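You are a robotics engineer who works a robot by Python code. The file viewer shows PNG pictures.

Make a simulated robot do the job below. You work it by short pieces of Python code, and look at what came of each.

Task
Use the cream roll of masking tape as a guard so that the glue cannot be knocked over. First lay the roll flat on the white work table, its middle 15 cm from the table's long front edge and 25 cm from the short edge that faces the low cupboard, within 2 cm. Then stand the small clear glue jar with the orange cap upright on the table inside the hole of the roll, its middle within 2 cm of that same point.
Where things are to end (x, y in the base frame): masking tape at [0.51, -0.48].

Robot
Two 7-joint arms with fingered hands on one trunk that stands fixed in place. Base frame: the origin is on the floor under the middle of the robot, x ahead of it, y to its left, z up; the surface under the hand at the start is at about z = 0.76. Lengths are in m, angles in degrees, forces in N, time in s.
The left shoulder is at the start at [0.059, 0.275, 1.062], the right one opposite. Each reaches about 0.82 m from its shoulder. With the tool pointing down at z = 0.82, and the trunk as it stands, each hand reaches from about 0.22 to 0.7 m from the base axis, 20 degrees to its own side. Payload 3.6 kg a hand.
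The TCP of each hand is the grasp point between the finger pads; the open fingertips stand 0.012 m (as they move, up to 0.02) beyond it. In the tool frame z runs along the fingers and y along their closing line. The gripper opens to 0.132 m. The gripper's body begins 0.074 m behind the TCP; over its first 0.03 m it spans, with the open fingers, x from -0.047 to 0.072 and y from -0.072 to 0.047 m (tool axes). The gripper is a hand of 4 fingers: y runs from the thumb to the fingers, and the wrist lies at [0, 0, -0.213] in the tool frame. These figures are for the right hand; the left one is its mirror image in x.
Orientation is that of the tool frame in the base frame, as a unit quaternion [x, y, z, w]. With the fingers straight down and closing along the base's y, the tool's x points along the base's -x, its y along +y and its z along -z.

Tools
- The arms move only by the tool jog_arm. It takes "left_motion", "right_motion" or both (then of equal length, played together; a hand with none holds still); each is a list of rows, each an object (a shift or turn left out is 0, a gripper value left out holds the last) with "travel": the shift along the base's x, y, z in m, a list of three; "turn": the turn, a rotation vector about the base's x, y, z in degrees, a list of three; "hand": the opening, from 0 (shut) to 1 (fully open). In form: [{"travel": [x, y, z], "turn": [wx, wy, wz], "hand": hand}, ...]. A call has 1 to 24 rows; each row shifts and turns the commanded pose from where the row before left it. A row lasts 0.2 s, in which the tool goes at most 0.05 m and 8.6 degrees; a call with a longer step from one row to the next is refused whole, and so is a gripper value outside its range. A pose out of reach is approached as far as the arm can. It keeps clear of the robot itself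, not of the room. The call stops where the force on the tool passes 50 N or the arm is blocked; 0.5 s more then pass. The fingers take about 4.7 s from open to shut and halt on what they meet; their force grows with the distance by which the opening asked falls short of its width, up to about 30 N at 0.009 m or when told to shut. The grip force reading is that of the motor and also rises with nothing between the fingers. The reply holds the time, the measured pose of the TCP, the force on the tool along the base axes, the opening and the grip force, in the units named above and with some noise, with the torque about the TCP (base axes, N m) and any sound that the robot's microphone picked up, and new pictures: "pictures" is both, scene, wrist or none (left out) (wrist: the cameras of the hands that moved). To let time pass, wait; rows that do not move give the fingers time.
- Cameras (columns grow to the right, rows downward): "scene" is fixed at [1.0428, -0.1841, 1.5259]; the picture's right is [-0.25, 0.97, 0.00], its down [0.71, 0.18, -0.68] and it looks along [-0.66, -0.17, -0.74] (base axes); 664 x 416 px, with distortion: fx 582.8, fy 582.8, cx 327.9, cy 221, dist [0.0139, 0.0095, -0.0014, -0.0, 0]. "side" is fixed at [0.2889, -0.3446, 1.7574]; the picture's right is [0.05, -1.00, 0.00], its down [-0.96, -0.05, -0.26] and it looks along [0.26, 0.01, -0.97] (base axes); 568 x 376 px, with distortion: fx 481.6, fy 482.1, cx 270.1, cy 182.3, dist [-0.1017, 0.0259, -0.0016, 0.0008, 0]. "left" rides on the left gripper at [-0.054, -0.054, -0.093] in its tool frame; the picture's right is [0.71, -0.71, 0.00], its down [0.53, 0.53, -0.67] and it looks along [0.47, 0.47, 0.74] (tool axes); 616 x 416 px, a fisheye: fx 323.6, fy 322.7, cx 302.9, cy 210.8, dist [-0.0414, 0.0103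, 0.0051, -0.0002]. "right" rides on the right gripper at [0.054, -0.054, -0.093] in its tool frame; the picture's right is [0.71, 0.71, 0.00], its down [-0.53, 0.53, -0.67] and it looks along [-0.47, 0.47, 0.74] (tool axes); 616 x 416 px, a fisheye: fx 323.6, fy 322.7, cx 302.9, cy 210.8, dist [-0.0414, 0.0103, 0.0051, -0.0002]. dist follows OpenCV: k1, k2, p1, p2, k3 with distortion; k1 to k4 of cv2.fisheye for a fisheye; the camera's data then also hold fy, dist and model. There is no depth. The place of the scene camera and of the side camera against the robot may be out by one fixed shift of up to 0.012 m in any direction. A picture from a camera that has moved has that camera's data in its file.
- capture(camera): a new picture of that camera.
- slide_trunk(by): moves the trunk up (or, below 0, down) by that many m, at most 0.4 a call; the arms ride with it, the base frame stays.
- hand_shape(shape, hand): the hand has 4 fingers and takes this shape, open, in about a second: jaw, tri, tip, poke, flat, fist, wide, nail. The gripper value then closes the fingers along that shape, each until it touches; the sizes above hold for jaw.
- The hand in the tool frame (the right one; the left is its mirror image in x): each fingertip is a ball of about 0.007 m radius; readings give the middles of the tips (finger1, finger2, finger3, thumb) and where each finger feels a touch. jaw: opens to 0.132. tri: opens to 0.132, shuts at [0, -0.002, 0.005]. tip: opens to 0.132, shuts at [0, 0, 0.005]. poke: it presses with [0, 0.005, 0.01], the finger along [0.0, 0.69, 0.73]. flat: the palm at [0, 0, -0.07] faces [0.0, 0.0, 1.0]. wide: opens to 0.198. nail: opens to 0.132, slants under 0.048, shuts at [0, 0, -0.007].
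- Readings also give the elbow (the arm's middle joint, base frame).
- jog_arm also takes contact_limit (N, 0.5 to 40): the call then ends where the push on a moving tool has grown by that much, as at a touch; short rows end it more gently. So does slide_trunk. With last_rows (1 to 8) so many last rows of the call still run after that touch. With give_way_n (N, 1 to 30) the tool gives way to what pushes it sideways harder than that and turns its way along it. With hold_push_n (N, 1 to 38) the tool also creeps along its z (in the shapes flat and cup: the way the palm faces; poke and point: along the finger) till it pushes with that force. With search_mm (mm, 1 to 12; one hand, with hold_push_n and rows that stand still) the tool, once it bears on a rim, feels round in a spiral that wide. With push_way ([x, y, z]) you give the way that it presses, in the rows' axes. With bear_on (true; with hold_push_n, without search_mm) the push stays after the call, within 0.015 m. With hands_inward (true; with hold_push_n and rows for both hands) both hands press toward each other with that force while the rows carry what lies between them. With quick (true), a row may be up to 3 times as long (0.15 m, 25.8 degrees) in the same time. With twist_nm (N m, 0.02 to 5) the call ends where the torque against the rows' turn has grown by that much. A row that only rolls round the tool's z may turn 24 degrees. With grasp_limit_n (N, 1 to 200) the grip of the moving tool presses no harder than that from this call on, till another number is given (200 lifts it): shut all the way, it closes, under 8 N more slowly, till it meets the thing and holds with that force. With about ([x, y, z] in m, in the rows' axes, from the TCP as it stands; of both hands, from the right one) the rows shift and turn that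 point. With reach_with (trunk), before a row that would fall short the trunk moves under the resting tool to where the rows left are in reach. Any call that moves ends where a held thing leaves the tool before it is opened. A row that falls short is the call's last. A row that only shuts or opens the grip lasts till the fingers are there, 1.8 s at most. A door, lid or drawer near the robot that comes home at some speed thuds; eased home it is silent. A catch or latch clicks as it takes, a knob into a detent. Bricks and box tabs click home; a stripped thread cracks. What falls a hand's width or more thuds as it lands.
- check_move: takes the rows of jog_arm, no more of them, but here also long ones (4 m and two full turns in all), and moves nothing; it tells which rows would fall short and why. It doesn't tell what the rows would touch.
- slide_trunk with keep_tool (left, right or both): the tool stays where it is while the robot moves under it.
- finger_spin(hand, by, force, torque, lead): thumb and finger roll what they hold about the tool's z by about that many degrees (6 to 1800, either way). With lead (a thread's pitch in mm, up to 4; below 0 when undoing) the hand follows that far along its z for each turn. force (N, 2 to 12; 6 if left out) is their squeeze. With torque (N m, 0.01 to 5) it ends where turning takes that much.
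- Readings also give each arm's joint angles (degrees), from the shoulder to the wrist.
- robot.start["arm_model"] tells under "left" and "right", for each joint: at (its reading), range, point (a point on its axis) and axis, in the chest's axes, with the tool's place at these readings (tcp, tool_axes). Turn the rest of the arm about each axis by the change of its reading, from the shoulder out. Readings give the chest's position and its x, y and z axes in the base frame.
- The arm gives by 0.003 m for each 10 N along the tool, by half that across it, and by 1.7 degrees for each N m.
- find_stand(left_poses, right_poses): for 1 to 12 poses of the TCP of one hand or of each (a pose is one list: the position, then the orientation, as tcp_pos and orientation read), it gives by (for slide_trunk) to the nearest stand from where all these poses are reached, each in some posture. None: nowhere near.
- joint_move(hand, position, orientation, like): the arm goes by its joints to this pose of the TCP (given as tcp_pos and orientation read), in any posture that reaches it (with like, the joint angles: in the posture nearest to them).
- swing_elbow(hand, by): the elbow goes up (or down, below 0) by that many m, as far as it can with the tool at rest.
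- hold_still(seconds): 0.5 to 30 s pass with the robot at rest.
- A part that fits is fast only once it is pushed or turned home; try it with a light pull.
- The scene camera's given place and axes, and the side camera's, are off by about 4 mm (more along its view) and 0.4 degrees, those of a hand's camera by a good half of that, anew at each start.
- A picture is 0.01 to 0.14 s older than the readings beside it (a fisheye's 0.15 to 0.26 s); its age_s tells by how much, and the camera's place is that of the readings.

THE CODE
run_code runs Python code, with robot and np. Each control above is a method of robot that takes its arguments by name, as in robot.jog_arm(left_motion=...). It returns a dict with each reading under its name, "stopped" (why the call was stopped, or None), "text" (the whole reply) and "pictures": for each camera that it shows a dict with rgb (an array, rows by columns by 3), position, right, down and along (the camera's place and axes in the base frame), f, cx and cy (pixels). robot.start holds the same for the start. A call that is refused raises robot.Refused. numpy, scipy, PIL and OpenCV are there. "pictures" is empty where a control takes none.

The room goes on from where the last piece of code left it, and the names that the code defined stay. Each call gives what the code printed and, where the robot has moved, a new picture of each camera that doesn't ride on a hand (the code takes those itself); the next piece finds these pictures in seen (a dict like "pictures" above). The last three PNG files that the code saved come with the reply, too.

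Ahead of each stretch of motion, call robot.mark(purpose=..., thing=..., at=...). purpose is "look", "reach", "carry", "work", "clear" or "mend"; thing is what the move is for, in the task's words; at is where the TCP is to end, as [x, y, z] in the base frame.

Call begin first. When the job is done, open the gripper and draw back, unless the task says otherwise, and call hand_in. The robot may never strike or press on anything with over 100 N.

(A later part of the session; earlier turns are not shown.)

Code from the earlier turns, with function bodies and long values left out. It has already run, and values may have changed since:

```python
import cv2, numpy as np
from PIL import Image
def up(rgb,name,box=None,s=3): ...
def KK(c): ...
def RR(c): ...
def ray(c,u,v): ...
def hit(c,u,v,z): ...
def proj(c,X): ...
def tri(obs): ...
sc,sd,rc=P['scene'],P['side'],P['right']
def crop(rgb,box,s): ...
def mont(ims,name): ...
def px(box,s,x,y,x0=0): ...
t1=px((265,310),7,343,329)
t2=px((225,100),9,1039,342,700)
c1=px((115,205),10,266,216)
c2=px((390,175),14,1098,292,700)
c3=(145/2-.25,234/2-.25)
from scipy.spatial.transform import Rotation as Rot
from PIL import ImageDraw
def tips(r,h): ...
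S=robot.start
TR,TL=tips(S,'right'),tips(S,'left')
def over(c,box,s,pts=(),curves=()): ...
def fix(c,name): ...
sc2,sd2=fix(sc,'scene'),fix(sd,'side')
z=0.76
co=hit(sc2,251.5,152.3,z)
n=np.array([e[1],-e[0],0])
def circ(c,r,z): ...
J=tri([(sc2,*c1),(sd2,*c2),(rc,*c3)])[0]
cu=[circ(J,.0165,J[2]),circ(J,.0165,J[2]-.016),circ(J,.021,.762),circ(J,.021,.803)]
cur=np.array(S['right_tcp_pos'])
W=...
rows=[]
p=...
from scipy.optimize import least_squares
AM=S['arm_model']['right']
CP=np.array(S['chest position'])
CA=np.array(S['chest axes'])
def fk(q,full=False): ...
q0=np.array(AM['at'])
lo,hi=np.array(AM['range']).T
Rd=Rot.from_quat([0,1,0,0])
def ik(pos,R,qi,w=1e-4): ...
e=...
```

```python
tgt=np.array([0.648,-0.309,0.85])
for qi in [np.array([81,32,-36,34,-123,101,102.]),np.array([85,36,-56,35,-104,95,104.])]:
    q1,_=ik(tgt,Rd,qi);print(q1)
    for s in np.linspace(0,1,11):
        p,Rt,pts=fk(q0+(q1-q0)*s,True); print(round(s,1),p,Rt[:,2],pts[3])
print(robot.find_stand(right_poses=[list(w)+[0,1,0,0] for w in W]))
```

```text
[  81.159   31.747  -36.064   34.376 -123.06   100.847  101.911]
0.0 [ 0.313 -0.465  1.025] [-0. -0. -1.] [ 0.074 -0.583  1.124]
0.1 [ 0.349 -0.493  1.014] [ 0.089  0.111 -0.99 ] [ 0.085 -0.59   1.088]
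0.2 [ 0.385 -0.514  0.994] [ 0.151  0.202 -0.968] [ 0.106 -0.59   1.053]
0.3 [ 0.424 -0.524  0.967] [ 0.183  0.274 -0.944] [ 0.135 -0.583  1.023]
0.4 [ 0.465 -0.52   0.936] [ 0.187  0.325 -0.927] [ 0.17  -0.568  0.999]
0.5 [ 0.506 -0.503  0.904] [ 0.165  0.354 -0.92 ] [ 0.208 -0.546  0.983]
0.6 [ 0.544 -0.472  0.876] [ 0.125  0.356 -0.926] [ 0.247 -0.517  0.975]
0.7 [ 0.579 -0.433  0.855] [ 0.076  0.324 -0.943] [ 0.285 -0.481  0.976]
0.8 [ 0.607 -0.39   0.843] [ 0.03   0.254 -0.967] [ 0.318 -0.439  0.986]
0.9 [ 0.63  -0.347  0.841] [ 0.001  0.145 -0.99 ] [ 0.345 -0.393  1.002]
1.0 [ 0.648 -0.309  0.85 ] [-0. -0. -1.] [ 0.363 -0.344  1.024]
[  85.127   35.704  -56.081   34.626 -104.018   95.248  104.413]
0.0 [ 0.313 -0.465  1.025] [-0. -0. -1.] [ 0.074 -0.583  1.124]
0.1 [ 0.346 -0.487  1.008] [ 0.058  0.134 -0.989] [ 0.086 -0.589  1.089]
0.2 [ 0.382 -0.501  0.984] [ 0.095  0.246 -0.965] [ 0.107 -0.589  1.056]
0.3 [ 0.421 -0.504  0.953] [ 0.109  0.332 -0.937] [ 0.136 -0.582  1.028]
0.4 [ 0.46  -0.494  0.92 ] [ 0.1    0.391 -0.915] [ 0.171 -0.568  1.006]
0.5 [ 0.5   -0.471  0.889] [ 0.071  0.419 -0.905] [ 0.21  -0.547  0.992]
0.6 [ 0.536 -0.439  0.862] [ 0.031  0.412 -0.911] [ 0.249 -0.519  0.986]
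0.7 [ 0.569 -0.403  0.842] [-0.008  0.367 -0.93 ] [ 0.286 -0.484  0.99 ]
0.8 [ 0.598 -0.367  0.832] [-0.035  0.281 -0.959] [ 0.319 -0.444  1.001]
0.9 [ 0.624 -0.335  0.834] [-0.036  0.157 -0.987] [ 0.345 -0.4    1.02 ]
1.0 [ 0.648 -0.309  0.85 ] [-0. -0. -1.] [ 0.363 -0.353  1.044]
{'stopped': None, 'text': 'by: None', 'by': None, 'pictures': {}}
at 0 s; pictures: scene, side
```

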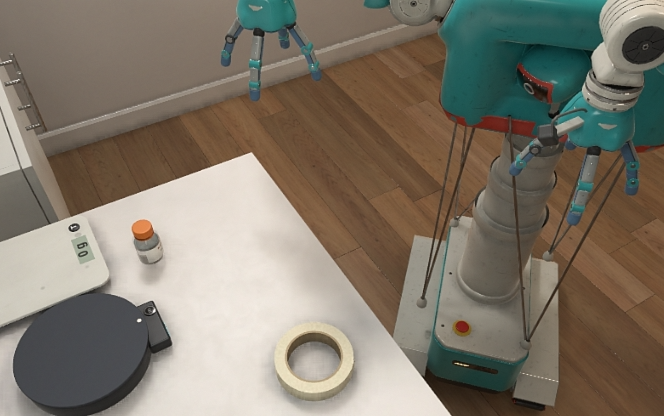

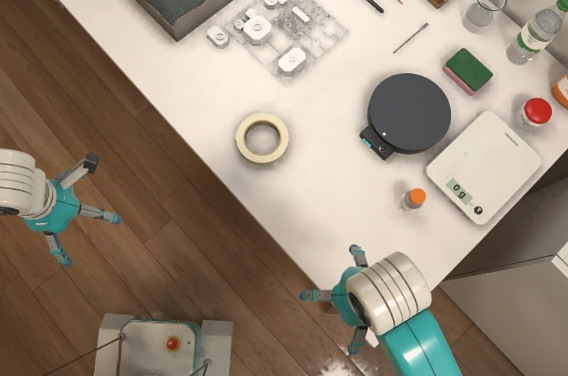

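```python
for w in W:
    print(w,robot.find_stand(right_poses=[list(w)+[0,1,0,0]])['text'])
for lean in (3,6,10,15):
    R=Rot.from_rotvec([0,-np.radians(lean),0])*Rd
    print(lean,R.apply([0,0,1]),[robot.find_stand(right_poses=[list(w)+list(R.as_quat())])['text'] for w in W[:3]])
for x in (0.62,0.63,0.64,0.645):
    print(x,[robot.find_stand(right_poses=[[x,-0.309,z,0,1,0,0]])['text'] for z in (0.777,0.81,0.85)])
```

```text
(0.648, -0.309, 0.85) by: None
(0.648, -0.309, 0.777) by: None
(0.648, -0.309, 0.81) by: None
(0.508, -0.483, 0.81) by: -0.1
(0.508, -0.483, 0.777) by: -0.1
(0.508, -0.483, 0.87) by: 0.0
(0.521, -0.622, 0.87) by: None
(0.521, -0.622, 0.8) by: None
3 [ 0.052  0.    -0.999] ['by: None', 'by: None', 'by: None']
6 [ 0.105  0.    -0.995] ['by: None', 'by: -0.2', 'by: None']
10 [ 0.174  0.    -0.985] ['by: 0.0', 'by: -0.2', 'by: -0.1']
15 [ 0.259  0.    -0.966] ['by: -0.1', 'by: -0.2', 'by: -0.1']
0.62 ['by: -0.2', 'by: -0.1', 'by: None']
0.63 ['by: -0.2', 'by: None', 'by: None']
0.64 ['by: None', 'by: None', 'by: None']
0.645 ['by: None', 'by: None', 'by: None']
at 0 s; pictures: scene, side
```

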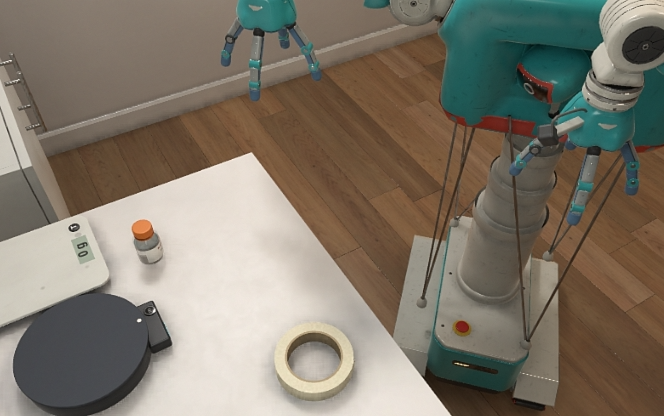

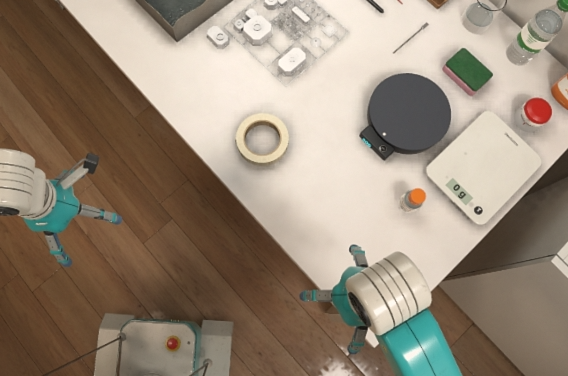

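```python
for w in W:
    print(w,robot.check_move(right_motion=[{'travel':list(np.array(w)-cur)}])['text'].split('\n')[0])
print()
for via in [(0.45,-0.47,0.86),(0.40,-0.40,0.86),(0.35,-0.40,0.88),(0.40,-0.33,0.9)]:
    rows=[];p=cur
    for w in [via]+W: rows.append({'travel':list(np.array(w)-p)}); p=np.array(w)
    print(via,robot.check_move(right_motion=rows)['text'].split('\n')[0])
```

```text
(0.648, -0.309, 0.85) right hand would fall short: row 1 (row 1: joint 1, 2 at its end (1 is at the shoulder); short by 0.171 m and 0.0 degrees; another posture of the arm reaches the last pose; with reach_with the robot looks for a place from which the rows are in reach)
(0.648, -0.309, 0.777) right hand would fall short: row 1 (row 1: joint 1, 2 at its end (1 is at the shoulder); short by 0.196 m and 0.0 degrees; another posture of the arm reaches the last pose; with reach_with the robot looks for a place from which the rows are in reach)
(0.648, -0.309, 0.81) right hand would fall short: row 1 (row 1: joint 1, 2 at its end (1 is at the shoulder); short by 0.183 m and 0.0 degrees; another posture of the arm reaches the last pose; with reach_with the robot looks for a place from which the rows are in reach)
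(0.508, -0.483, 0.81) right hand would fall short: row 1 (row 1: joint 1, 2 at its end (1 is at the shoulder); short by 0.019 m and 0.0 degrees; another posture of the arm reaches the last pose; with reach_with the robot looks for a place from which the rows are in reach)
(0.508, -0.483, 0.777) right hand would fall short: row 1 (row 1: joint 1, 2 at its end (1 is at the shoulder); short by 0.036 m and 0.0 degrees; another posture of the arm reaches the last pose; with reach_with the robot looks for a place from which the rows are in reach)
(0.508, -0.483, 0.87) every row is in reach
(0.521, -0.622, 0.87) right hand would fall short: row 1 (row 1: joint 1, 2 at its end (1 is at the shoulder); short by 0.043 m and 0.0 degrees; another posture of the arm reaches the last pose; with reach_with the robot looks for a place from which the rows are in reach)
(0.521, -0.622, 0.8) right hand would fall short: row 1 (row 1: joint 1, 2 at its end (1 is at the shoulder); short by 0.067 m and 0.0 degrees; another posture of the arm reaches the last pose; with reach_with the robot looks for a place from which the rows are in reach)

(0.45, -0.47, 0.86) every row is in reach
(0.4, -0.4, 0.86) right hand would fall short: row 2, 3, 4, 5, 6, 7, 8, 9 (row 2: joint 1, 2 at its end (1 is at the shoulder); short by 0.172 m and 0.0 degrees; another posture of the arm reaches the last pose; with reach_with the robot looks for a place from which the rows are in reach)
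(0.35, -0.4, 0.88) every row is in reach
(0.4, -0.33, 0.9) right hand would fall short: row 2, 3, 4, 5, 6, 7, 8, 9 (row 2: joint 1, 2 at its end (1 is at the shoulder); short by 0.177 m and 0.0 degrees; another posture of the arm reaches the last pose; with reach_with the robot looks for a place from which the rows are in reach)
at 0 s; pictures: scene, side
```

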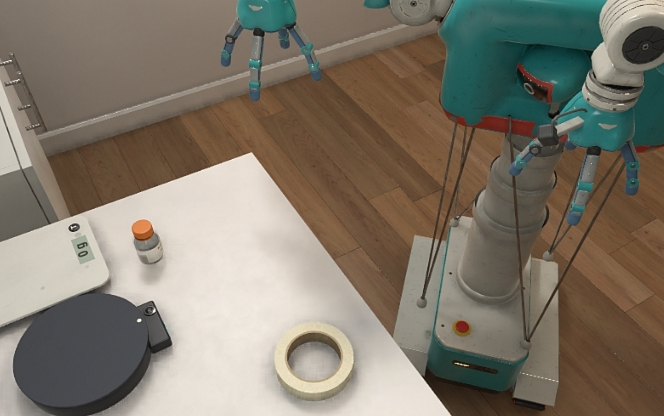

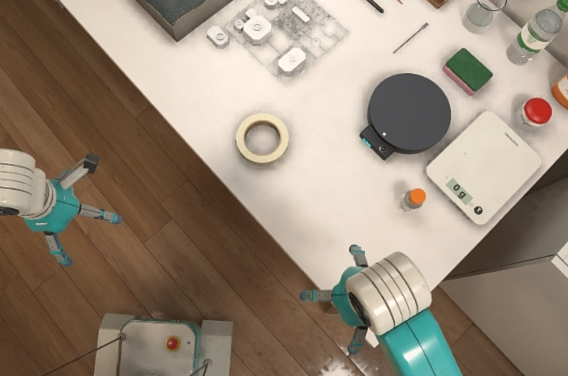

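```python
robot.mark(purpose='reach',thing='masking tape',at=[0.648,-0.309,0.777])
r=robot.joint_move(hand='right',position=[0.648,-0.309,0.855],orientation=[0,1,0,0],like=[84,34,-48,35,-111,98,103])
print(r['text'])
w1=robot.capture(camera='right')['pictures']['right']
T=np.array([0.648,-0.309])
over(w1,(0,0,616,416),2,(),[circ(T,.0565,.785),circ(T,.038,.785),circ(T,.038,.761)]).save('a.png')
```

```text
time: 3.8
left_tcp_pos: [0.4197, -0.0123, 0.9944]
left_orientation: [0.0, 1.0, -0.001, -0.001]
left_ft_force: [-0.3, -0.5, -0.7]
left_wrist_torque: [0.01, 0.04, 0.01]
left_opening: 0.1319
left_gripper_force: 0.0
left_shape: jaw
left_fingertips: [[-0.0728, 0.0002, 0.0055], [-0.0003, 0.0732, 0.0051], [0.0731, -0.0003, 0.0041], [-0.0004, -0.0728, 0.005]]
left_joint angles: [105.4, 24.9, -60.9, 84.8, -78.7, 103.9, -5.3]
left_elbow: [0.3631, 0.2636, 1.1356]
right_tcp_pos: [0.6469, -0.3109, 0.8543]
right_orientation: [-0.002, 1.0, 0.001, 0.0]
right_ft_force: [-0.3, 1.0, 0.6]
right_wrist_torque: [-0.01, 0.01, -0.01]
right_opening: 0.1319
right_gripper_force: 0.0
right_shape: jaw
right_fingertips: [[0.0721, -0.0004, 0.0044], [0.0006, 0.0724, 0.0056], [-0.0717, 0.0004, 0.0046], [0.0008, -0.0736, 0.005]]
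right_joint angles: [83.5, 34.7, -46.8, 35.5, -112.2, 98.8, 103.8]
right_elbow: [0.3657, -0.3514, 1.0365]
trunk travel left (down, up): [-0.317, 0.359]
chest position: [0.0184, -0.0005, 1.0397]
chest axes: [[0.9964, 0.0001, -0.0846], [-0.0001, 1.0, 0.0001], [0.0846, -0.0001, 0.9964]]
at 4 s; pictures: scene, side, a.png
```

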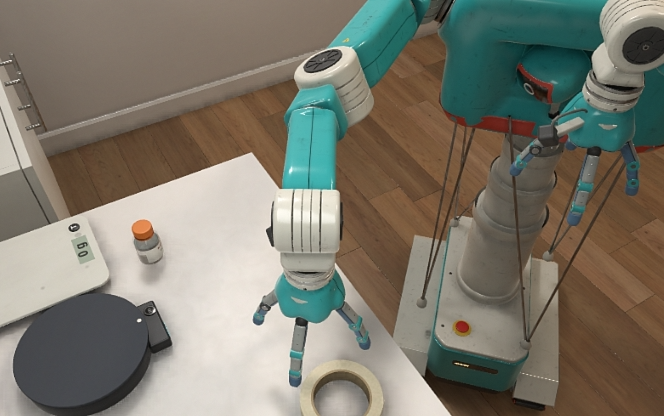

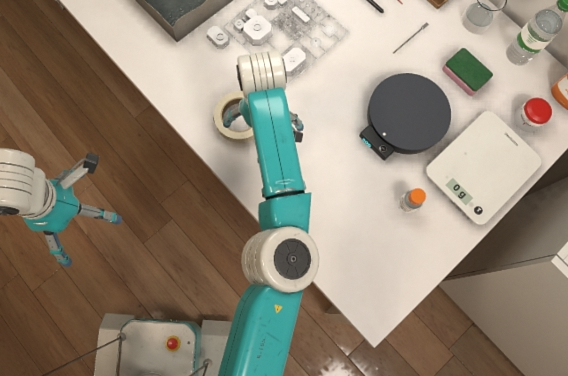

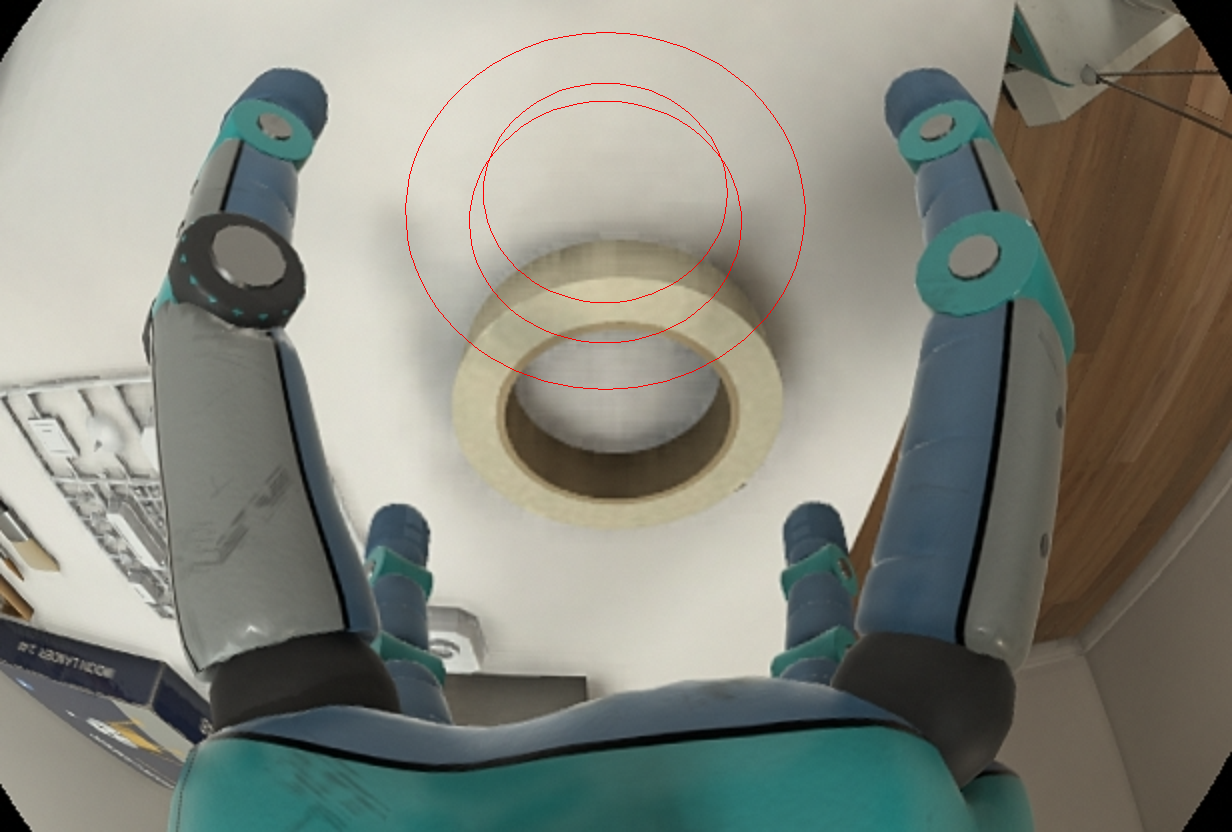

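```python
def cap(n):
    c=robot.capture(camera=n)['pictures'][n]; return fix(c,n) if n in('scene','side') else c
w1=cap('right'); s1=cap('scene'); d1=cap('side')
# hand-picked points in the 2x wrist picture
outer=[(453,410),(783,405),(618,277),(618,529)]
inner=[(505,413),(731,412),(618,329),(618,498)]
def fitring(c,outer,inner,x0):
    def f(p):
        res=[]
        for pts,rad in ((outer,.0565),(inner,.038)):
            for u,v in pts: res.append(np.linalg.norm(hit(c,u/2-.25,v/2-.25,p[2])[:2]-p[:2])-rad)
        return res
    s=least_squares(f,x0); return s.x,s.fun*1000
print(fitring(w1,outer,inner,[.695,-.258,.785]))
T=fitring(w1,outer,inner,[.695,-.258,.785])[0]; print(T.tolist())
cu=[circ(T,.0565,T[2]),circ(T,.038,T[2]),circ(T,.038,T[2]-.024),circ(T,.0565,T[2]-.024)]
mont([over(w1,(200,100,420,280),4,(),cu),over(s1,(280,330,400,416),6,tips(r,'right'),cu[:2])],'a.png')
df=lambda a,b:np.clip(np.abs(a['rgb'].astype(int)-b['rgb'].astype(int))*3,0,255).astype(np.uint8)
mont([Image.fromarray(df(s1,sc)),Image.fromarray(df(d1,sd))],'b.png')
up(d1['rgb'],'c.png',s=2.5)
```

```text
(array([ 0.694, -0.257,  0.787]), array([-0.414, -0.304, -0.136,  0.341,  0.277,  0.168,  0.405, -0.105]))
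[0.6941529823453132, -0.2565604302962501, 0.7873212582882245]
at 4 s; pictures: a.png, b.png, c.png
```

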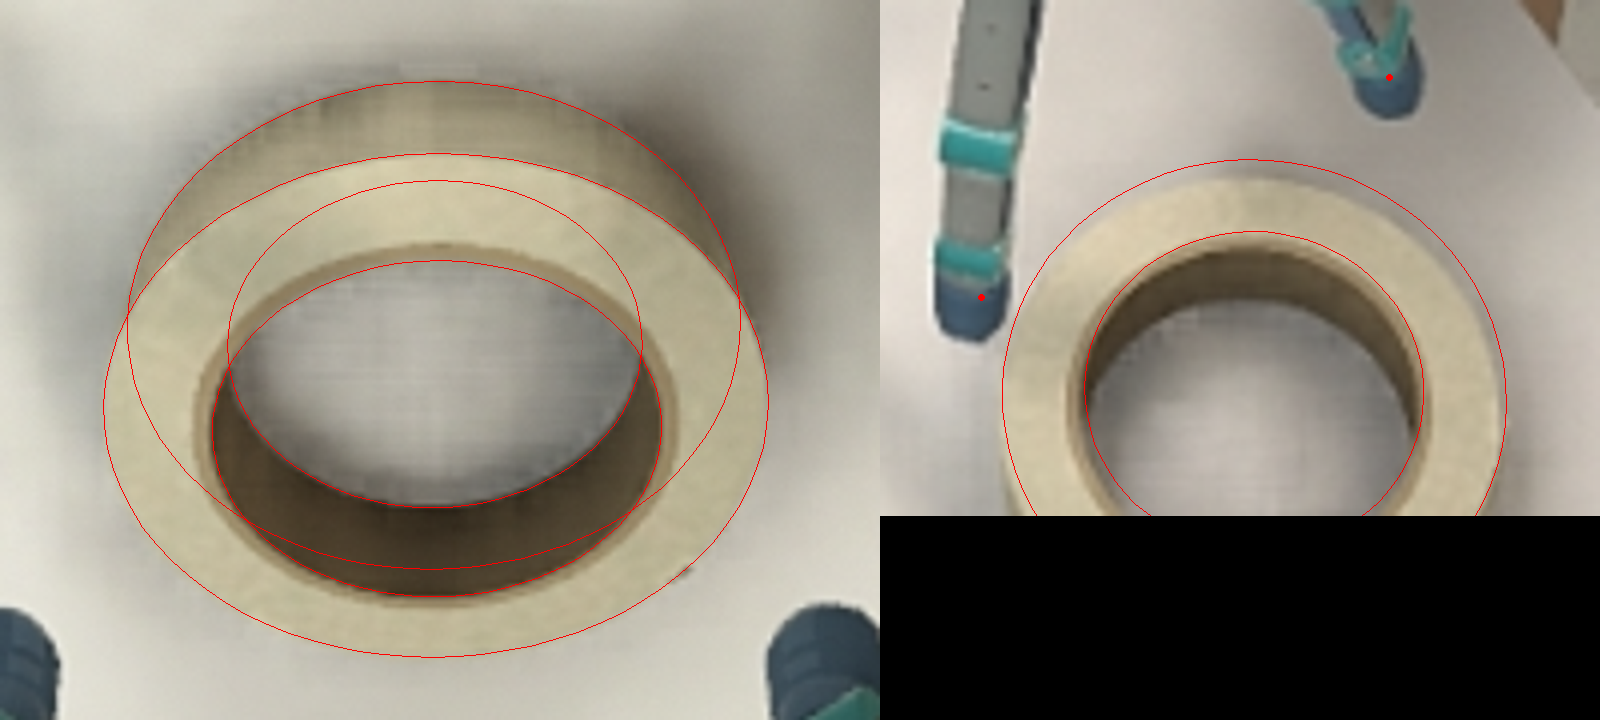

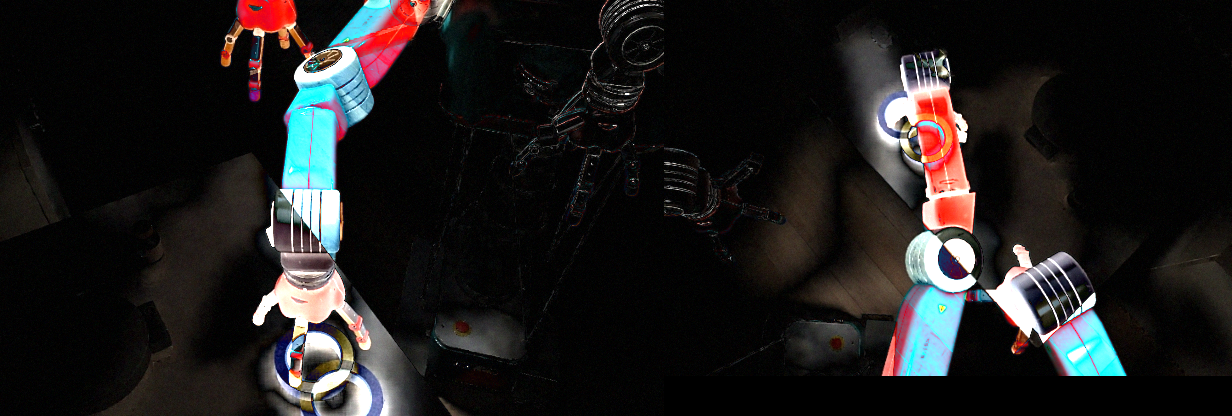

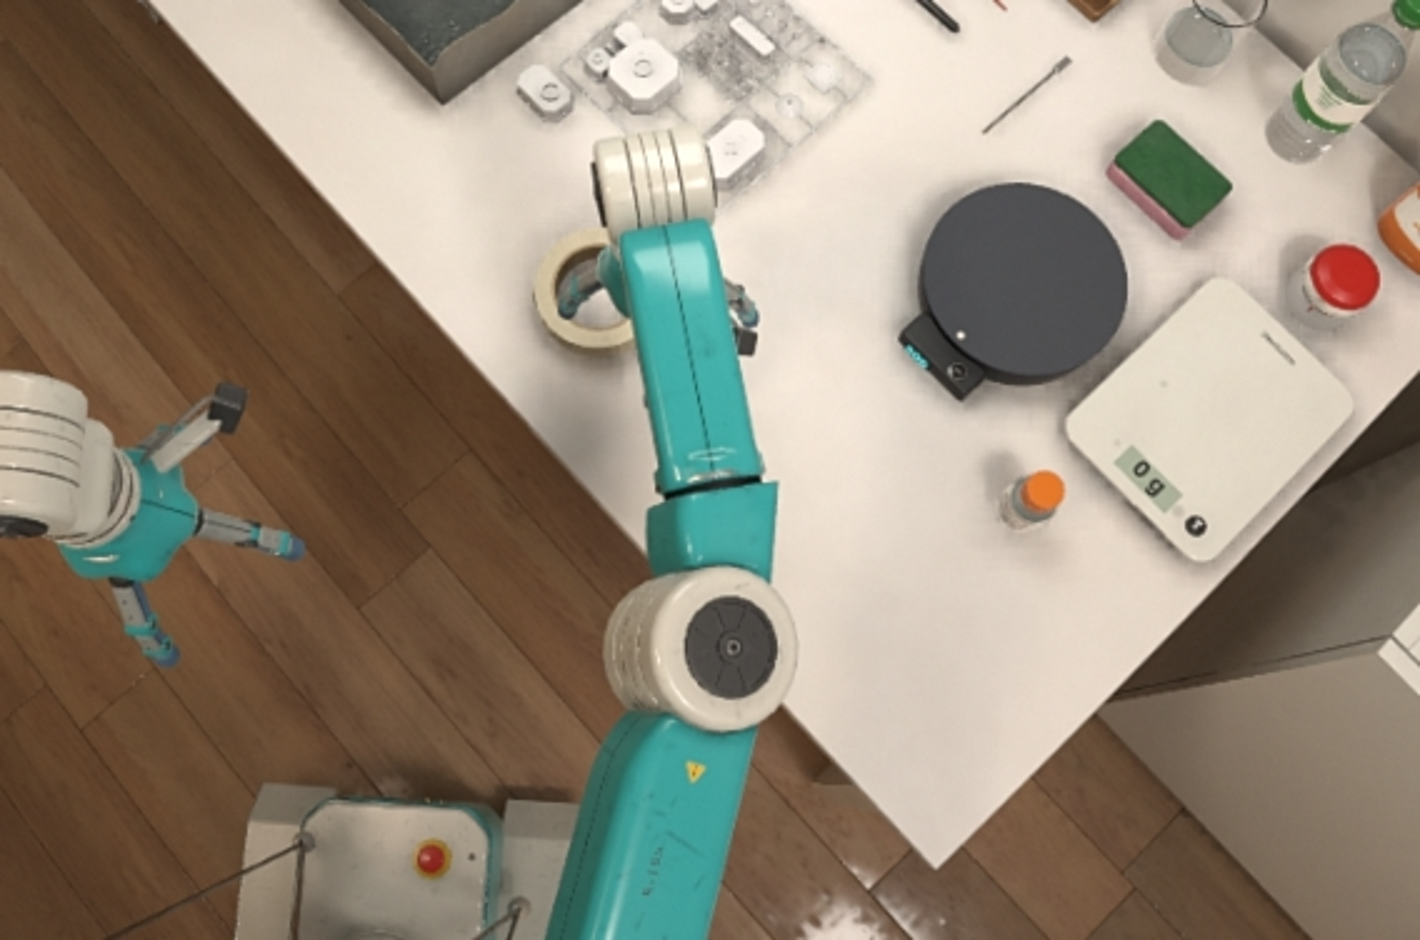

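```python
cur=np.array(r['right_tcp_pos'])
def chk(poses,p0=None,R0=None):
    p=np.array(r['right_tcp_pos']);R=Rot.from_quat(r['right_orientation']);rows=[]
    for w,Rw in poses:
        rows.append({'travel':list(np.array(w)-p),'turn':list((Rw*R.inv()).as_rotvec(degrees=True))});p=np.array(w);R=Rw
    return robot.check_move(right_motion=rows)['text']
def ori(yaw,lean=0,az=0):
    ax=np.array([np.sin(np.radians(az)),-np.cos(np.radians(az)),0])
    return Rot.from_rotvec(ax*lean,degrees=True)*Rot.from_euler('z',yaw,degrees=True)*Rd
T=np.array([0.695,-0.2565])
for lean in (0,4,6,8,10,12):
    R=ori(45,lean); print(lean,chk([((0.68,-0.2565,0.83),R),((*T,0.782),R)]))
for a in (0,15,25,35,45):
    d=np.array([np.cos(np.radians(a)),np.sin(np.radians(a))]); g=T-0.047*d; R=ori(a-90)
    print('wall',a,g,chk([((*g,0.83),R),((*g,0.779),R)]).split('\n')[0])
print(hit(d1,936/2.5-.3,868/2.5-.3,.762))
```

```text
0 right hand would fall short: row 1, 2 (row 1: the arm is stretched; short by 0.035 m and 22.0 degrees; the last pose is in reach with the trunk moved by -0.25 m; with reach_with the robot looks for a place from which the rows are in reach)
right fingertips at the last pose, as now bent (base frame): [[0.645, -0.305, 0.778], [0.645, -0.204, 0.778], [0.747, -0.204, 0.778], [0.748, -0.306, 0.778]]
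4 right hand would fall short: row 1, 2 (row 1: the arm is stretched; short by 0.007 m and 4.0 degrees; the last pose is in reach with the trunk moved by -0.1 m; with reach_with the robot looks for a place from which the rows are in reach)
right fingertips at the last pose, as now bent (base frame): [[0.645, -0.305, 0.774], [0.646, -0.204, 0.774], [0.747, -0.204, 0.781], [0.748, -0.306, 0.781]]
6 right hand would fall short: row 2 (row 2: the arm is stretched; short by 0.037 m and 0.0 degrees; the last pose is in reach with the trunk moved by -0.1 m; with reach_with the robot looks for a place from which the rows are in reach)
right fingertips at the last pose, as now bent (base frame): [[0.646, -0.305, 0.772], [0.646, -0.203, 0.772], [0.747, -0.204, 0.783], [0.748, -0.306, 0.783]]
8 right hand would fall short: row 2 (row 2: the arm is stretched; short by 0.015 m and 0.0 degrees; the last pose is in reach with the trunk moved by -0.05 m; with reach_with the robot looks for a place from which the rows are in reach)
right fingertips at the last pose, as now bent (base frame): [[0.646, -0.305, 0.771], [0.647, -0.204, 0.771], [0.747, -0.204, 0.785], [0.748, -0.306, 0.785]]
10 every row is in reach
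right fingertips at the last pose, as now bent (base frame): [[0.647, -0.305, 0.769], [0.647, -0.204, 0.769], [0.747, -0.204, 0.787], [0.748, -0.306, 0.787]]
12 every row is in reach
right fingertips at the last pose, as now bent (base frame): [[0.647, -0.305, 0.767], [0.648, -0.204, 0.767], [0.747, -0.204, 0.788], [0.747, -0.306, 0.789]]
wall 0 [ 0.648 -0.257] right hand would fall short: row 1, 2 (row 1: joint 5, 7 at its end (1 is at the shoulder); short by 0.01 m and 14.0 degrees; another posture of the arm reaches the last pose; with reach_with the robot looks for a place from which the rows are in reach)
wall 15 [ 0.65  -0.269] every row is in reach
wall 25 [ 0.652 -0.276] every row is in reach
wall 35 [ 0.656 -0.283] every row is in reach
wall 45 [ 0.662 -0.29 ] right hand would fall short: row 2 (row 2: the arm is stretched; short by 0.017 m and 0.0 degrees; the last pose is in reach with the trunk moved by -0.05 m; with reach_with the robot looks for a place from which the rows are in reach)
[ 0.227 -0.552  0.762]
at 4 s; pictures: scene, side
```

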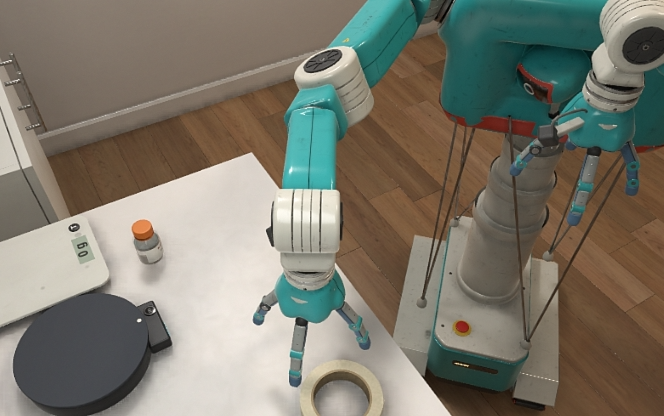

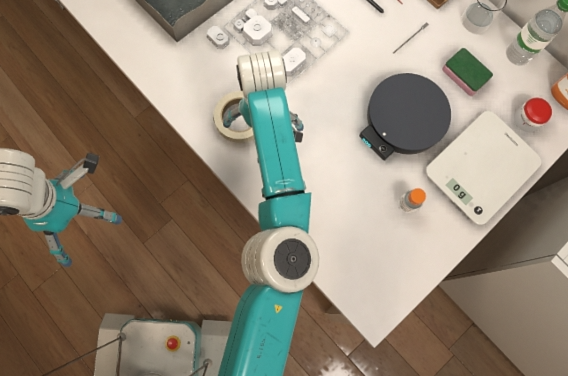

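```python
from scipy.interpolate import CubicSpline, BPoly
cmd={'p':np.array([0.648,-0.309,0.855]),'R':Rd}
def ease(n):
    t=np.linspace(0,1,n+1); return 0.35*t+0.65*(3*t**2-2*t**3)
def mkrows(ctrl,R=None,n=10,hand=None,hand_from=0):
    # Bezier path from the commanded pose through control points
    C=np.array([cmd['p']]+[np.array(c,float) for c in ctrl]); B=BPoly(C[:,None,:],[0,1])
    u=np.linspace(0,1,400);Q=B(u);L=np.r_[0,np.cumsum(np.linalg.norm(np.diff(Q,axis=0),axis=1))]
    s=ease(n); pts=B(np.interp(s*L[-1],L,u))
    rv=np.zeros(3) if R is None else (R*cmd['R'].inv()).as_rotvec(degrees=True)
    rows=[]
    for i in range(n):
        row={'travel':(pts[i+1]-pts[i]).tolist(),'turn':(rv*(s[i+1]-s[i])).tolist()}
        if hand is not None and i>=hand_from: row['hand']=hand
        rows.append(row)
    return rows,pts
def show(r):
    print('stopped:',r['stopped']); print('\n'.join(l for l in r['text'].split('\n') if not l.startswith(('left','chest','trunk'))))
def go(ctrl,R=None,n=10,hand=None,hand_from=0,**kw):
    global r
    rows,pts=mkrows(ctrl,R,n,hand,hand_from)
    c=robot.check_move(right_motion=rows)['text']
    assert c.startswith('every row'),c
    r=robot.jog_arm(right_motion=rows,**kw)
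    cmd['p']=pts[-1] if r['stopped'] is None else np.array(r['right_tcp_pos'])
    if R is not None: cmd['R']=R
    show(r)
a=-20; dW=np.array([np.cos(np.radians(a)),np.sin(np.radians(a))]); g=T-0.0473*dW; Rg=ori(a+90)
G=np.array([0.511,-0.4815]); gp=G-0.0473*dW
c=chk([((*g,0.82),Rg),((*g,0.777),Rg),((*g,0.81),Rg),((*gp,0.81),Rg),((*gp,0.777),Rg),((*gp,0.88),Rg),((0.522,-0.625,0.88),Rg),((0.522,-0.625,0.80),Rg)])
print(c); assert c.startswith('every row')
robot.mark(purpose='reach',thing='masking tape',at=[g[0],g[1],0.779])
r=robot.hand_shape(shape='tip',hand='right'); show(r)
cmd['p']=np.array(r['right_tcp_pos'])
go([(g[0],g[1],0.85),(*g,0.82)],Rg,n=13,hand=0.42)
w2=cap('right')
cu=[circ(T,.0565,.786),circ(T,.038,.786),circ(T,.038,.762)]
over(w2,(0,0,616,416),2,tips(r,'right'),cu).save('a.png')
```

```text
every row is in reach
right fingertips at the last pose, as now bent (base frame): [[0.498, -0.691, 0.796], [0.456, -0.598, 0.796], [0.548, -0.556, 0.796], [0.592, -0.648, 0.796]]
stopped: None
time: 4.7
right_tcp_pos: [0.6468, -0.3111, 0.854]
right_orientation: [-0.001, 1.0, 0.001, 0.0]
right_ft_force: [-0.3, 0.2, 0.4]
right_wrist_torque: [-0.02, 0.03, 0.03]
right_opening: 0.132
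right_gripper_force: 0.2
right_shape: tip
right_fingertips: [[0.0908, -0.0003, -0.0041], [0.0006, 0.0724, 0.0056], [-0.0918, 0.0004, -0.0045], [0.0008, -0.0736, 0.005]]
right_joint angles: [83.5, 34.7, -46.8, 35.4, -112.2, 98.8, 103.8]
right_elbow: [0.3657, -0.3514, 1.0365]
stopped: None
time: 7.8
right_tcp_pos: [0.6525, -0.2382, 0.82]
right_orientation: [-0.574, 0.819, 0.001, 0.003]
right_ft_force: [0.0, 0.1, -0.3]
right_wrist_torque: [-0.04, -0.05, 0.01]
right_opening: 0.0559
right_gripper_force: 0.1
right_shape: tip
right_fingertips: [[0.0918, -0.0003, -0.0057], [0.0001, 0.034, 0.0048], [-0.0915, 0.001, -0.005], [0.0, -0.0338, 0.0055]]
right_joint angles: [84.9, 26.7, -53.3, 31.6, -108.7, 93.2, 39.1]
right_elbow: [0.3716, -0.3077, 1.0273]
right joints allow a turn about the tool's z of: [130.0, -210.0]
at 8 s; pictures: scene, side, a.png
```

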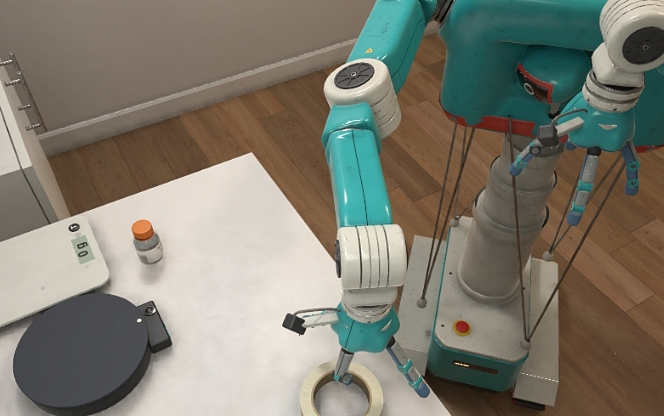

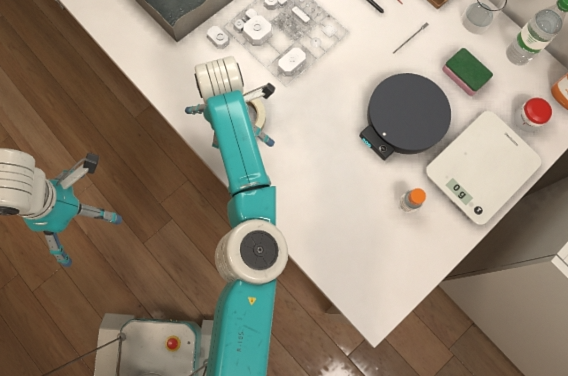

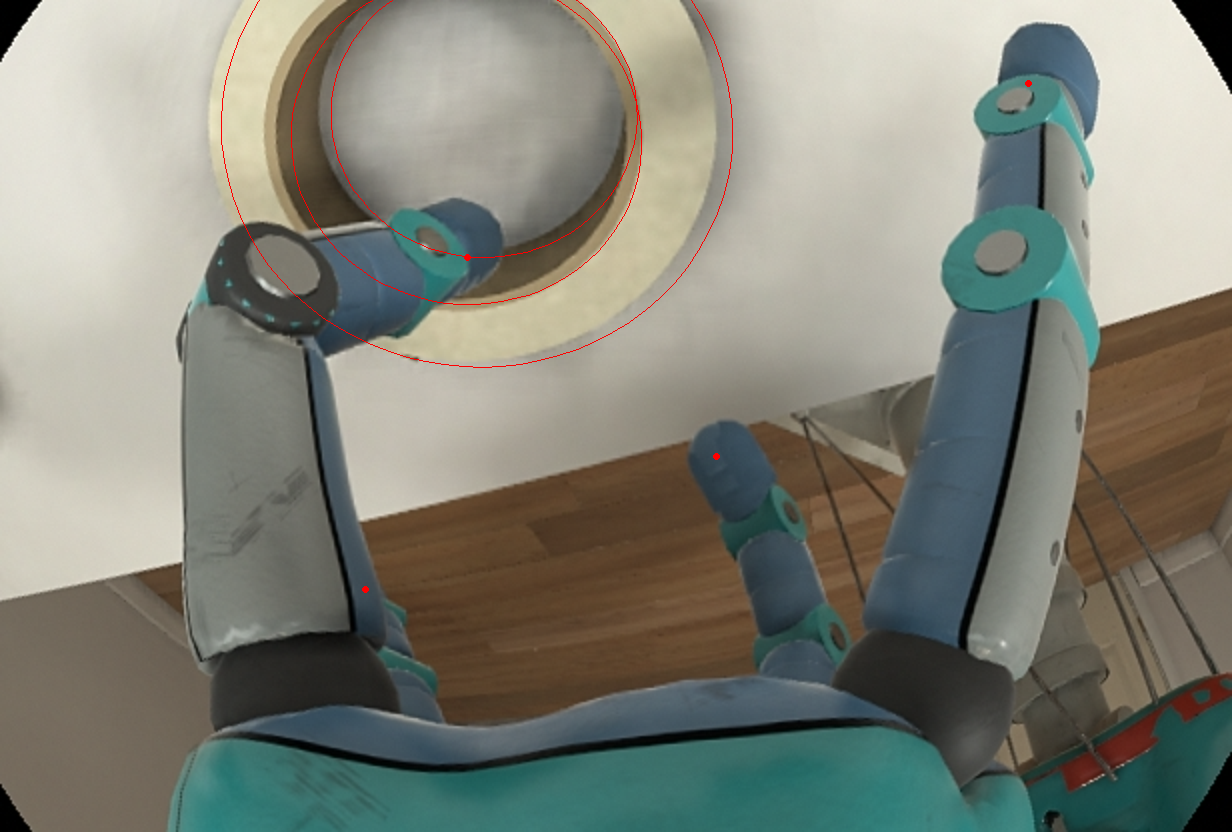

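```python
T2=fitring(w2,[(209,120),(716,130),(470,361),(650,283),(238,3)],[(277,130),(626,130),(470,297)],[.695,-.258,.785]); print(T2[0].tolist(),T2[1])
Tn=(T2[0][:2]+np.array([0.6942,-0.2566]))/2; g=Tn-0.0473*dW; print(Tn,g)
assert np.linalg.norm(Tn-T)<0.005
cmd['p']=np.array(r['right_tcp_pos'])
go([(*g,0.7795)],n=5,hand=0.30)
assert r['stopped'] is None and abs(r['right_ft_force'][2])<5
r=robot.jog_arm(right_motion=[{'hand':0.0}],grasp_limit_n=18); show(r)
w3=cap('right')
cu=[circ(Tn,.0565,.786),circ(Tn,.038,.786),circ(Tn,.038,.762)]
over(w3,(0,0,616,416),2,tips(r,'right'),cu).save('a.png')
```

```text
[0.6990134033497376, -0.25691000266309183, 0.7858945751181394] [-0.274 -0.138  0.226 -0.331  0.386 -0.183  0.224  0.142]
[ 0.697 -0.257] [ 0.652 -0.241]
stopped: None
time: 9.3
right_tcp_pos: [0.6507, -0.2397, 0.7807]
right_orientation: [-0.574, 0.819, 0.001, 0.002]
right_ft_force: [0.1, 0.1, 0.3]
right_wrist_torque: [-0.01, -0.01, 0.03]
right_opening: 0.0383
right_gripper_force: 0.1
right_shape: tip
right_fingertips: [[0.0939, -0.0002, -0.0077], [-0.0008, 0.0268, 0.0053], [-0.0963, 0.0002, -0.0103], [0.0005, -0.0268, 0.0044]]
right_joint angles: [81.9, 25.3, -54.2, 29.9, -109.2, 89.2, 38.2]
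right_elbow: [0.3661, -0.3025, 1.0091]
right joints allow a turn about the tool's z of: [130.0, -210.0]
stopped: None
time: 11.0
right_tcp_pos: [0.6508, -0.2402, 0.7803]
right_orientation: [-0.574, 0.819, 0.001, 0.002]
right_ft_force: [-0.5, -0.2, -0.1]
right_mean force: [-0.11, 0.02, 0.18]
right_wrist_torque: [-0.02, -0.01, 0.04]
right_opening: 0.0113
right_gripper_force: 18.0
right_shape: tip
right_fingertips: [[0.0851, 0.0, -0.0011], [-0.0001, 0.0131, 0.0047], [-0.089, 0.0003, -0.0041], [0.0003, -0.0107, 0.0047]]
right_touch: [-, [-0.0012, 0.0097, 0.0049], -, [0.0007, -0.007, 0.0046]]
right_joint angles: [81.8, 25.3, -54.2, 29.8, -109.2, 89.2, 38.1]
right_elbow: [0.3661, -0.3025, 1.0091]
right joints allow a turn about the tool's z of: [130.0, -210.0]
at 11 s; pictures: scene, side, a.png
```

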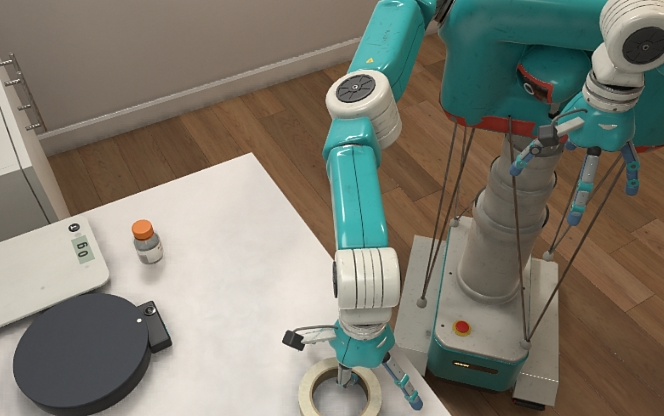

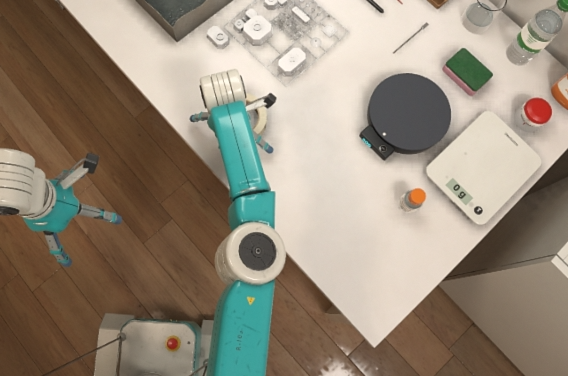

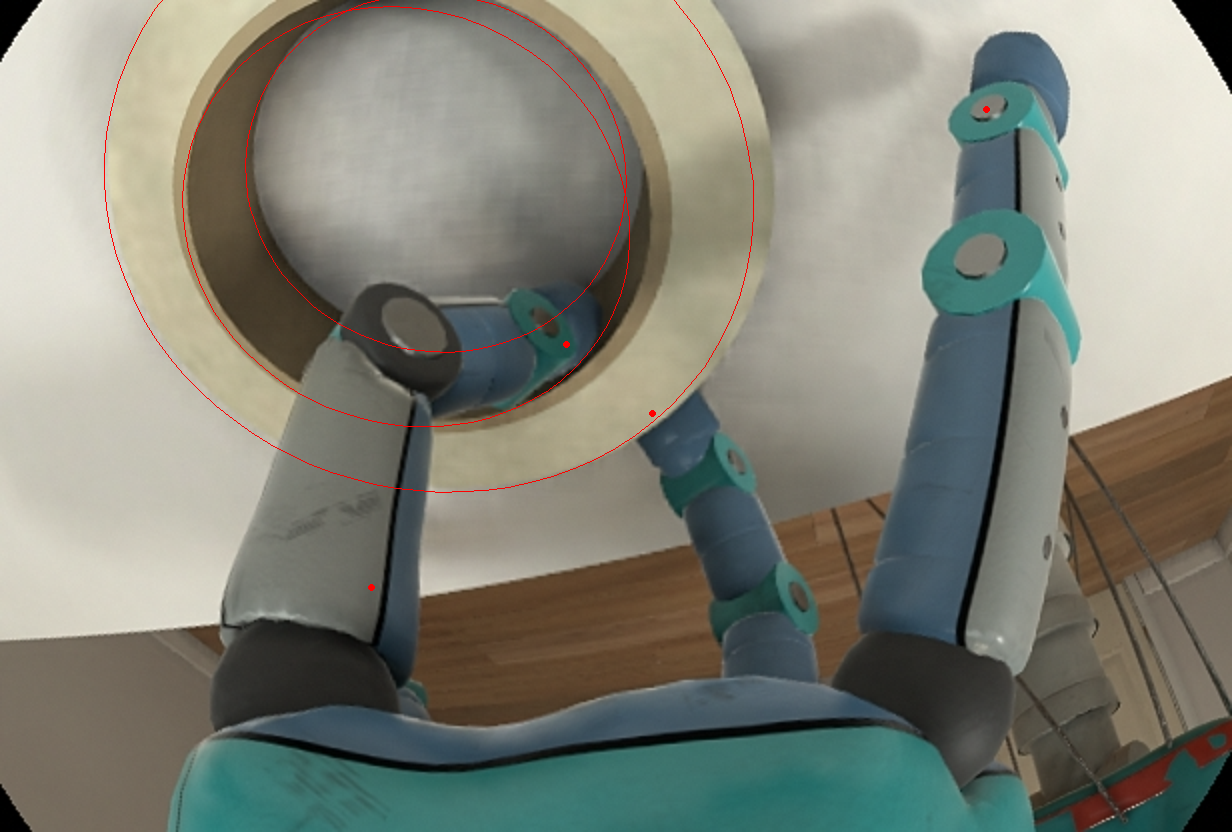

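```python
T3=fitring(w3,[(107,170),(773,190),(450,490),(715,2),(720,368),(158,2)],[(187,190),(650,210)],[.695,-.258,.785]); print(T3[0].tolist(),T3[1])
off=0.046*dW; gp=G-off; print(T3[0][:2]-np.array(r['right_tcp_pos'])[:2],off,gp)
robot.mark(purpose='carry',thing='masking tape',at=[gp[0],gp[1],0.780])
cmd['p']=np.array(r['right_tcp_pos']); p=cmd['p']
go([(p[0],p[1],0.85),(gp[0]+0.01,gp[1]+0.012,0.85),(*gp,0.798)],n=14)
w4=cap('right')
cu=[circ(G,.0565,.804),circ(G,.038,.804),circ(G,.038,.780)]
over(w4,(0,0,616,416),2,tips(r,'right'),cu).save('a.png')
```

```text
[0.6949256578413323, -0.2599148572793573, 0.7873427725237032] [ 0.076 -0.516 -0.072  0.446  0.214 -0.368  0.254  0.054]
[ 0.044 -0.02 ] [ 0.043 -0.016] [ 0.468 -0.466]
stopped: None
time: 14.3
right_tcp_pos: [0.469, -0.4666, 0.7983]
right_orientation: [-0.574, 0.819, 0.001, 0.002]
right_ft_force: [1.1, 1.0, -2.2]
right_wrist_torque: [0.02, 0.05, 0.02]
right_opening: 0.0112
right_gripper_force: 18.2
right_shape: tip
right_fingertips: [[0.0804, -0.0002, 0.0015], [-0.0001, 0.0131, 0.0047], [-0.0809, -0.0002, 0.0021], [0.0003, -0.0107, 0.0047]]
right_touch: [-, [-0.0007, 0.0091, 0.0052], -, [0.0008, -0.0078, 0.0048]]
right_joint angles: [48.1, 77.6, -41.5, 93.2, -94.9, 89.6, 44.5]
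right_elbow: [0.1936, -0.561, 1.0157]
right joints allow a turn about the tool's z of: [130.0, -210.0]
at 14 s; pictures: scene, side, a.png
```

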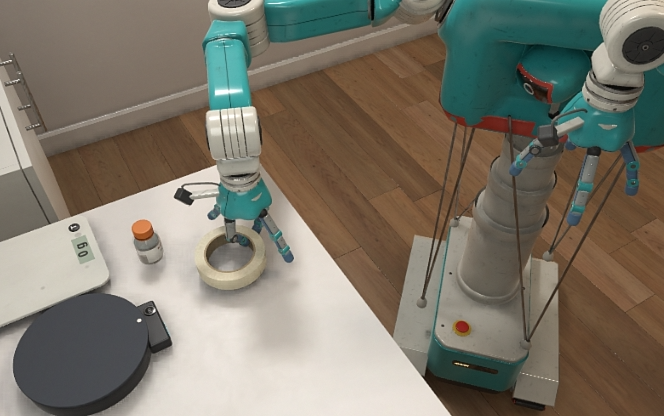

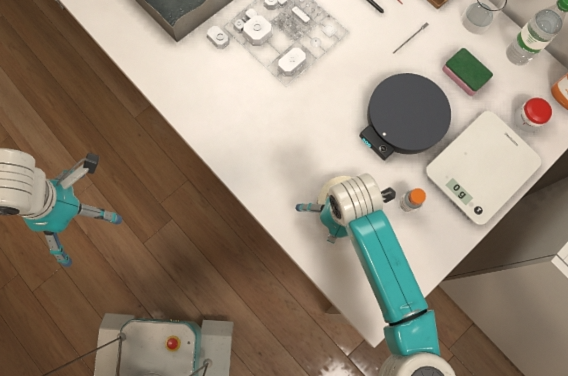

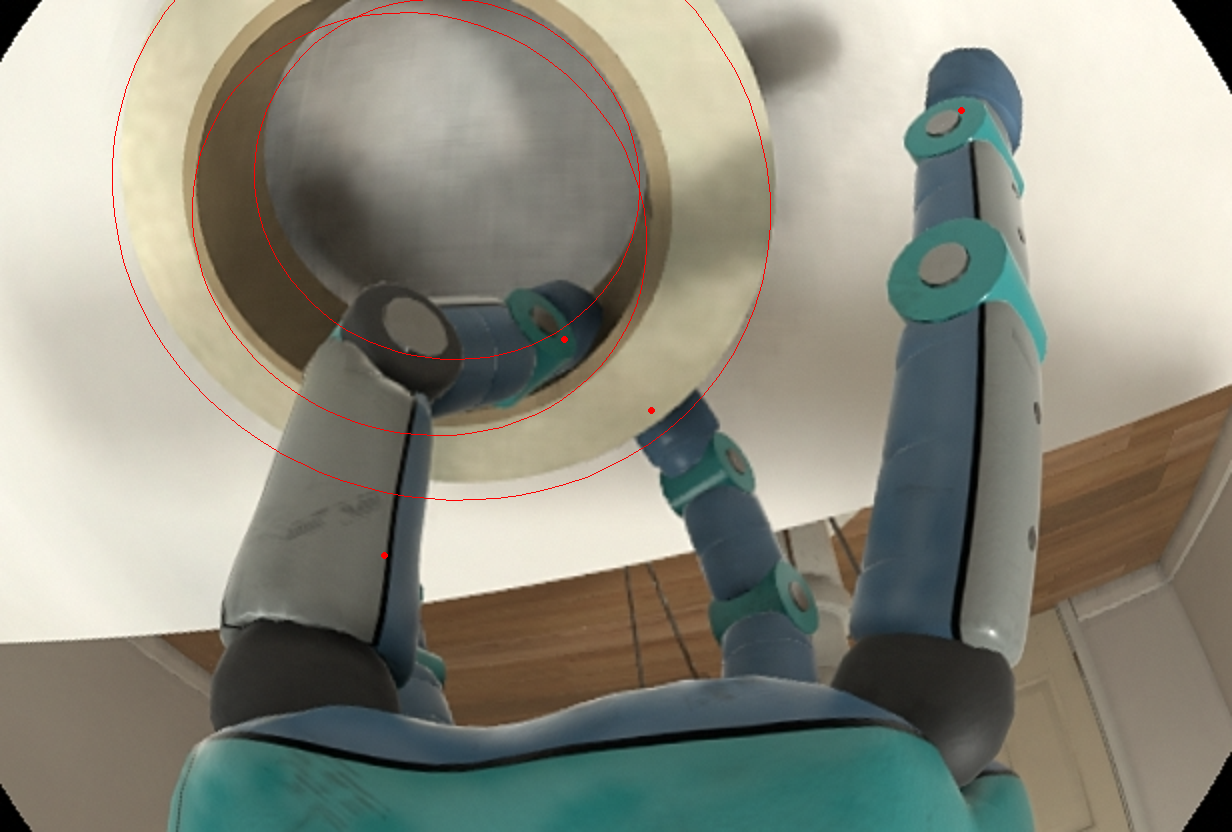

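```python
go([(gp[0]-0.001,gp[1]+0.002,0.7803)],n=4,contact_limit=8)
assert r['right_tcp_pos'][2]<0.783
robot.mark(purpose='clear',thing='masking tape',at=[gp[0],gp[1],0.83])
r=robot.jog_arm(right_motion=[{'hand':0.30}]); show(r)
w5=cap('right')
cu=[circ(G,.0565,.786),circ(G,.038,.786),circ(G,.038,.762)]
over(w5,(0,0,616,416),2,tips(r,'right'),cu).save('a.png')
s5=cap('scene');d5=cap('side')
J=np.array([0.522,-0.625,0.837])
cj=[circ(J,.0155,J[2]),circ(J,.0195,.764)]
mont([over(s5,(115,180,305,310),5,(),cu[:2]+cj),over(d5,(380,165,450,235),9,(),cj)],'b.png')
```

```text
stopped: None
time: 15.5
right_tcp_pos: [0.4666, -0.4634, 0.7799]
right_orientation: [-0.574, 0.819, 0.001, 0.002]
right_ft_force: [-0.2, 0.7, -0.9]
right_wrist_torque: [0.02, 0.01, -0.03]
right_opening: 0.0112
right_gripper_force: 17.5
right_shape: tip
right_fingertips: [[0.0804, -0.0002, 0.0015], [-0.0001, 0.0131, 0.0047], [-0.0809, -0.0002, 0.0021], [0.0003, -0.0107, 0.0047]]
right_touch: [-, [-0.0013, 0.0097, 0.0041], -, [0.0007, -0.0068, 0.0048]]
right_joint angles: [46.7, 76.8, -42.2, 93.3, -96.1, 87.6, 44.8]
right_elbow: [0.1935, -0.5566, 1.0101]
right joints allow a turn about the tool's z of: [130.0, -210.0]
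stopped: None
time: 17.0
right_tcp_pos: [0.4665, -0.4635, 0.7804]
right_orientation: [-0.574, 0.819, 0.001, 0.002]
right_ft_force: [0.1, 0.1, 0.4]
right_mean force: [-0.19, 0.03, 0.02]
right_wrist_torque: [-0.04, -0.02, 0.0]
right_opening: 0.0399
right_gripper_force: 0.1
right_shape: tip
right_fingertips: [[0.0955, 0.0003, -0.0082], [0.0007, 0.0259, 0.0046], [-0.093, -0.0007, -0.0067], [-0.0004, -0.0255, 0.0054]]
right_joint angles: [46.7, 76.8, -42.2, 93.3, -96.1, 87.7, 44.8]
right_elbow: [0.1935, -0.5566, 1.0101]
right joints allow a turn about the tool's z of: [130.0, -210.0]
at 17 s; pictures: scene, side, a.png, b.png
```

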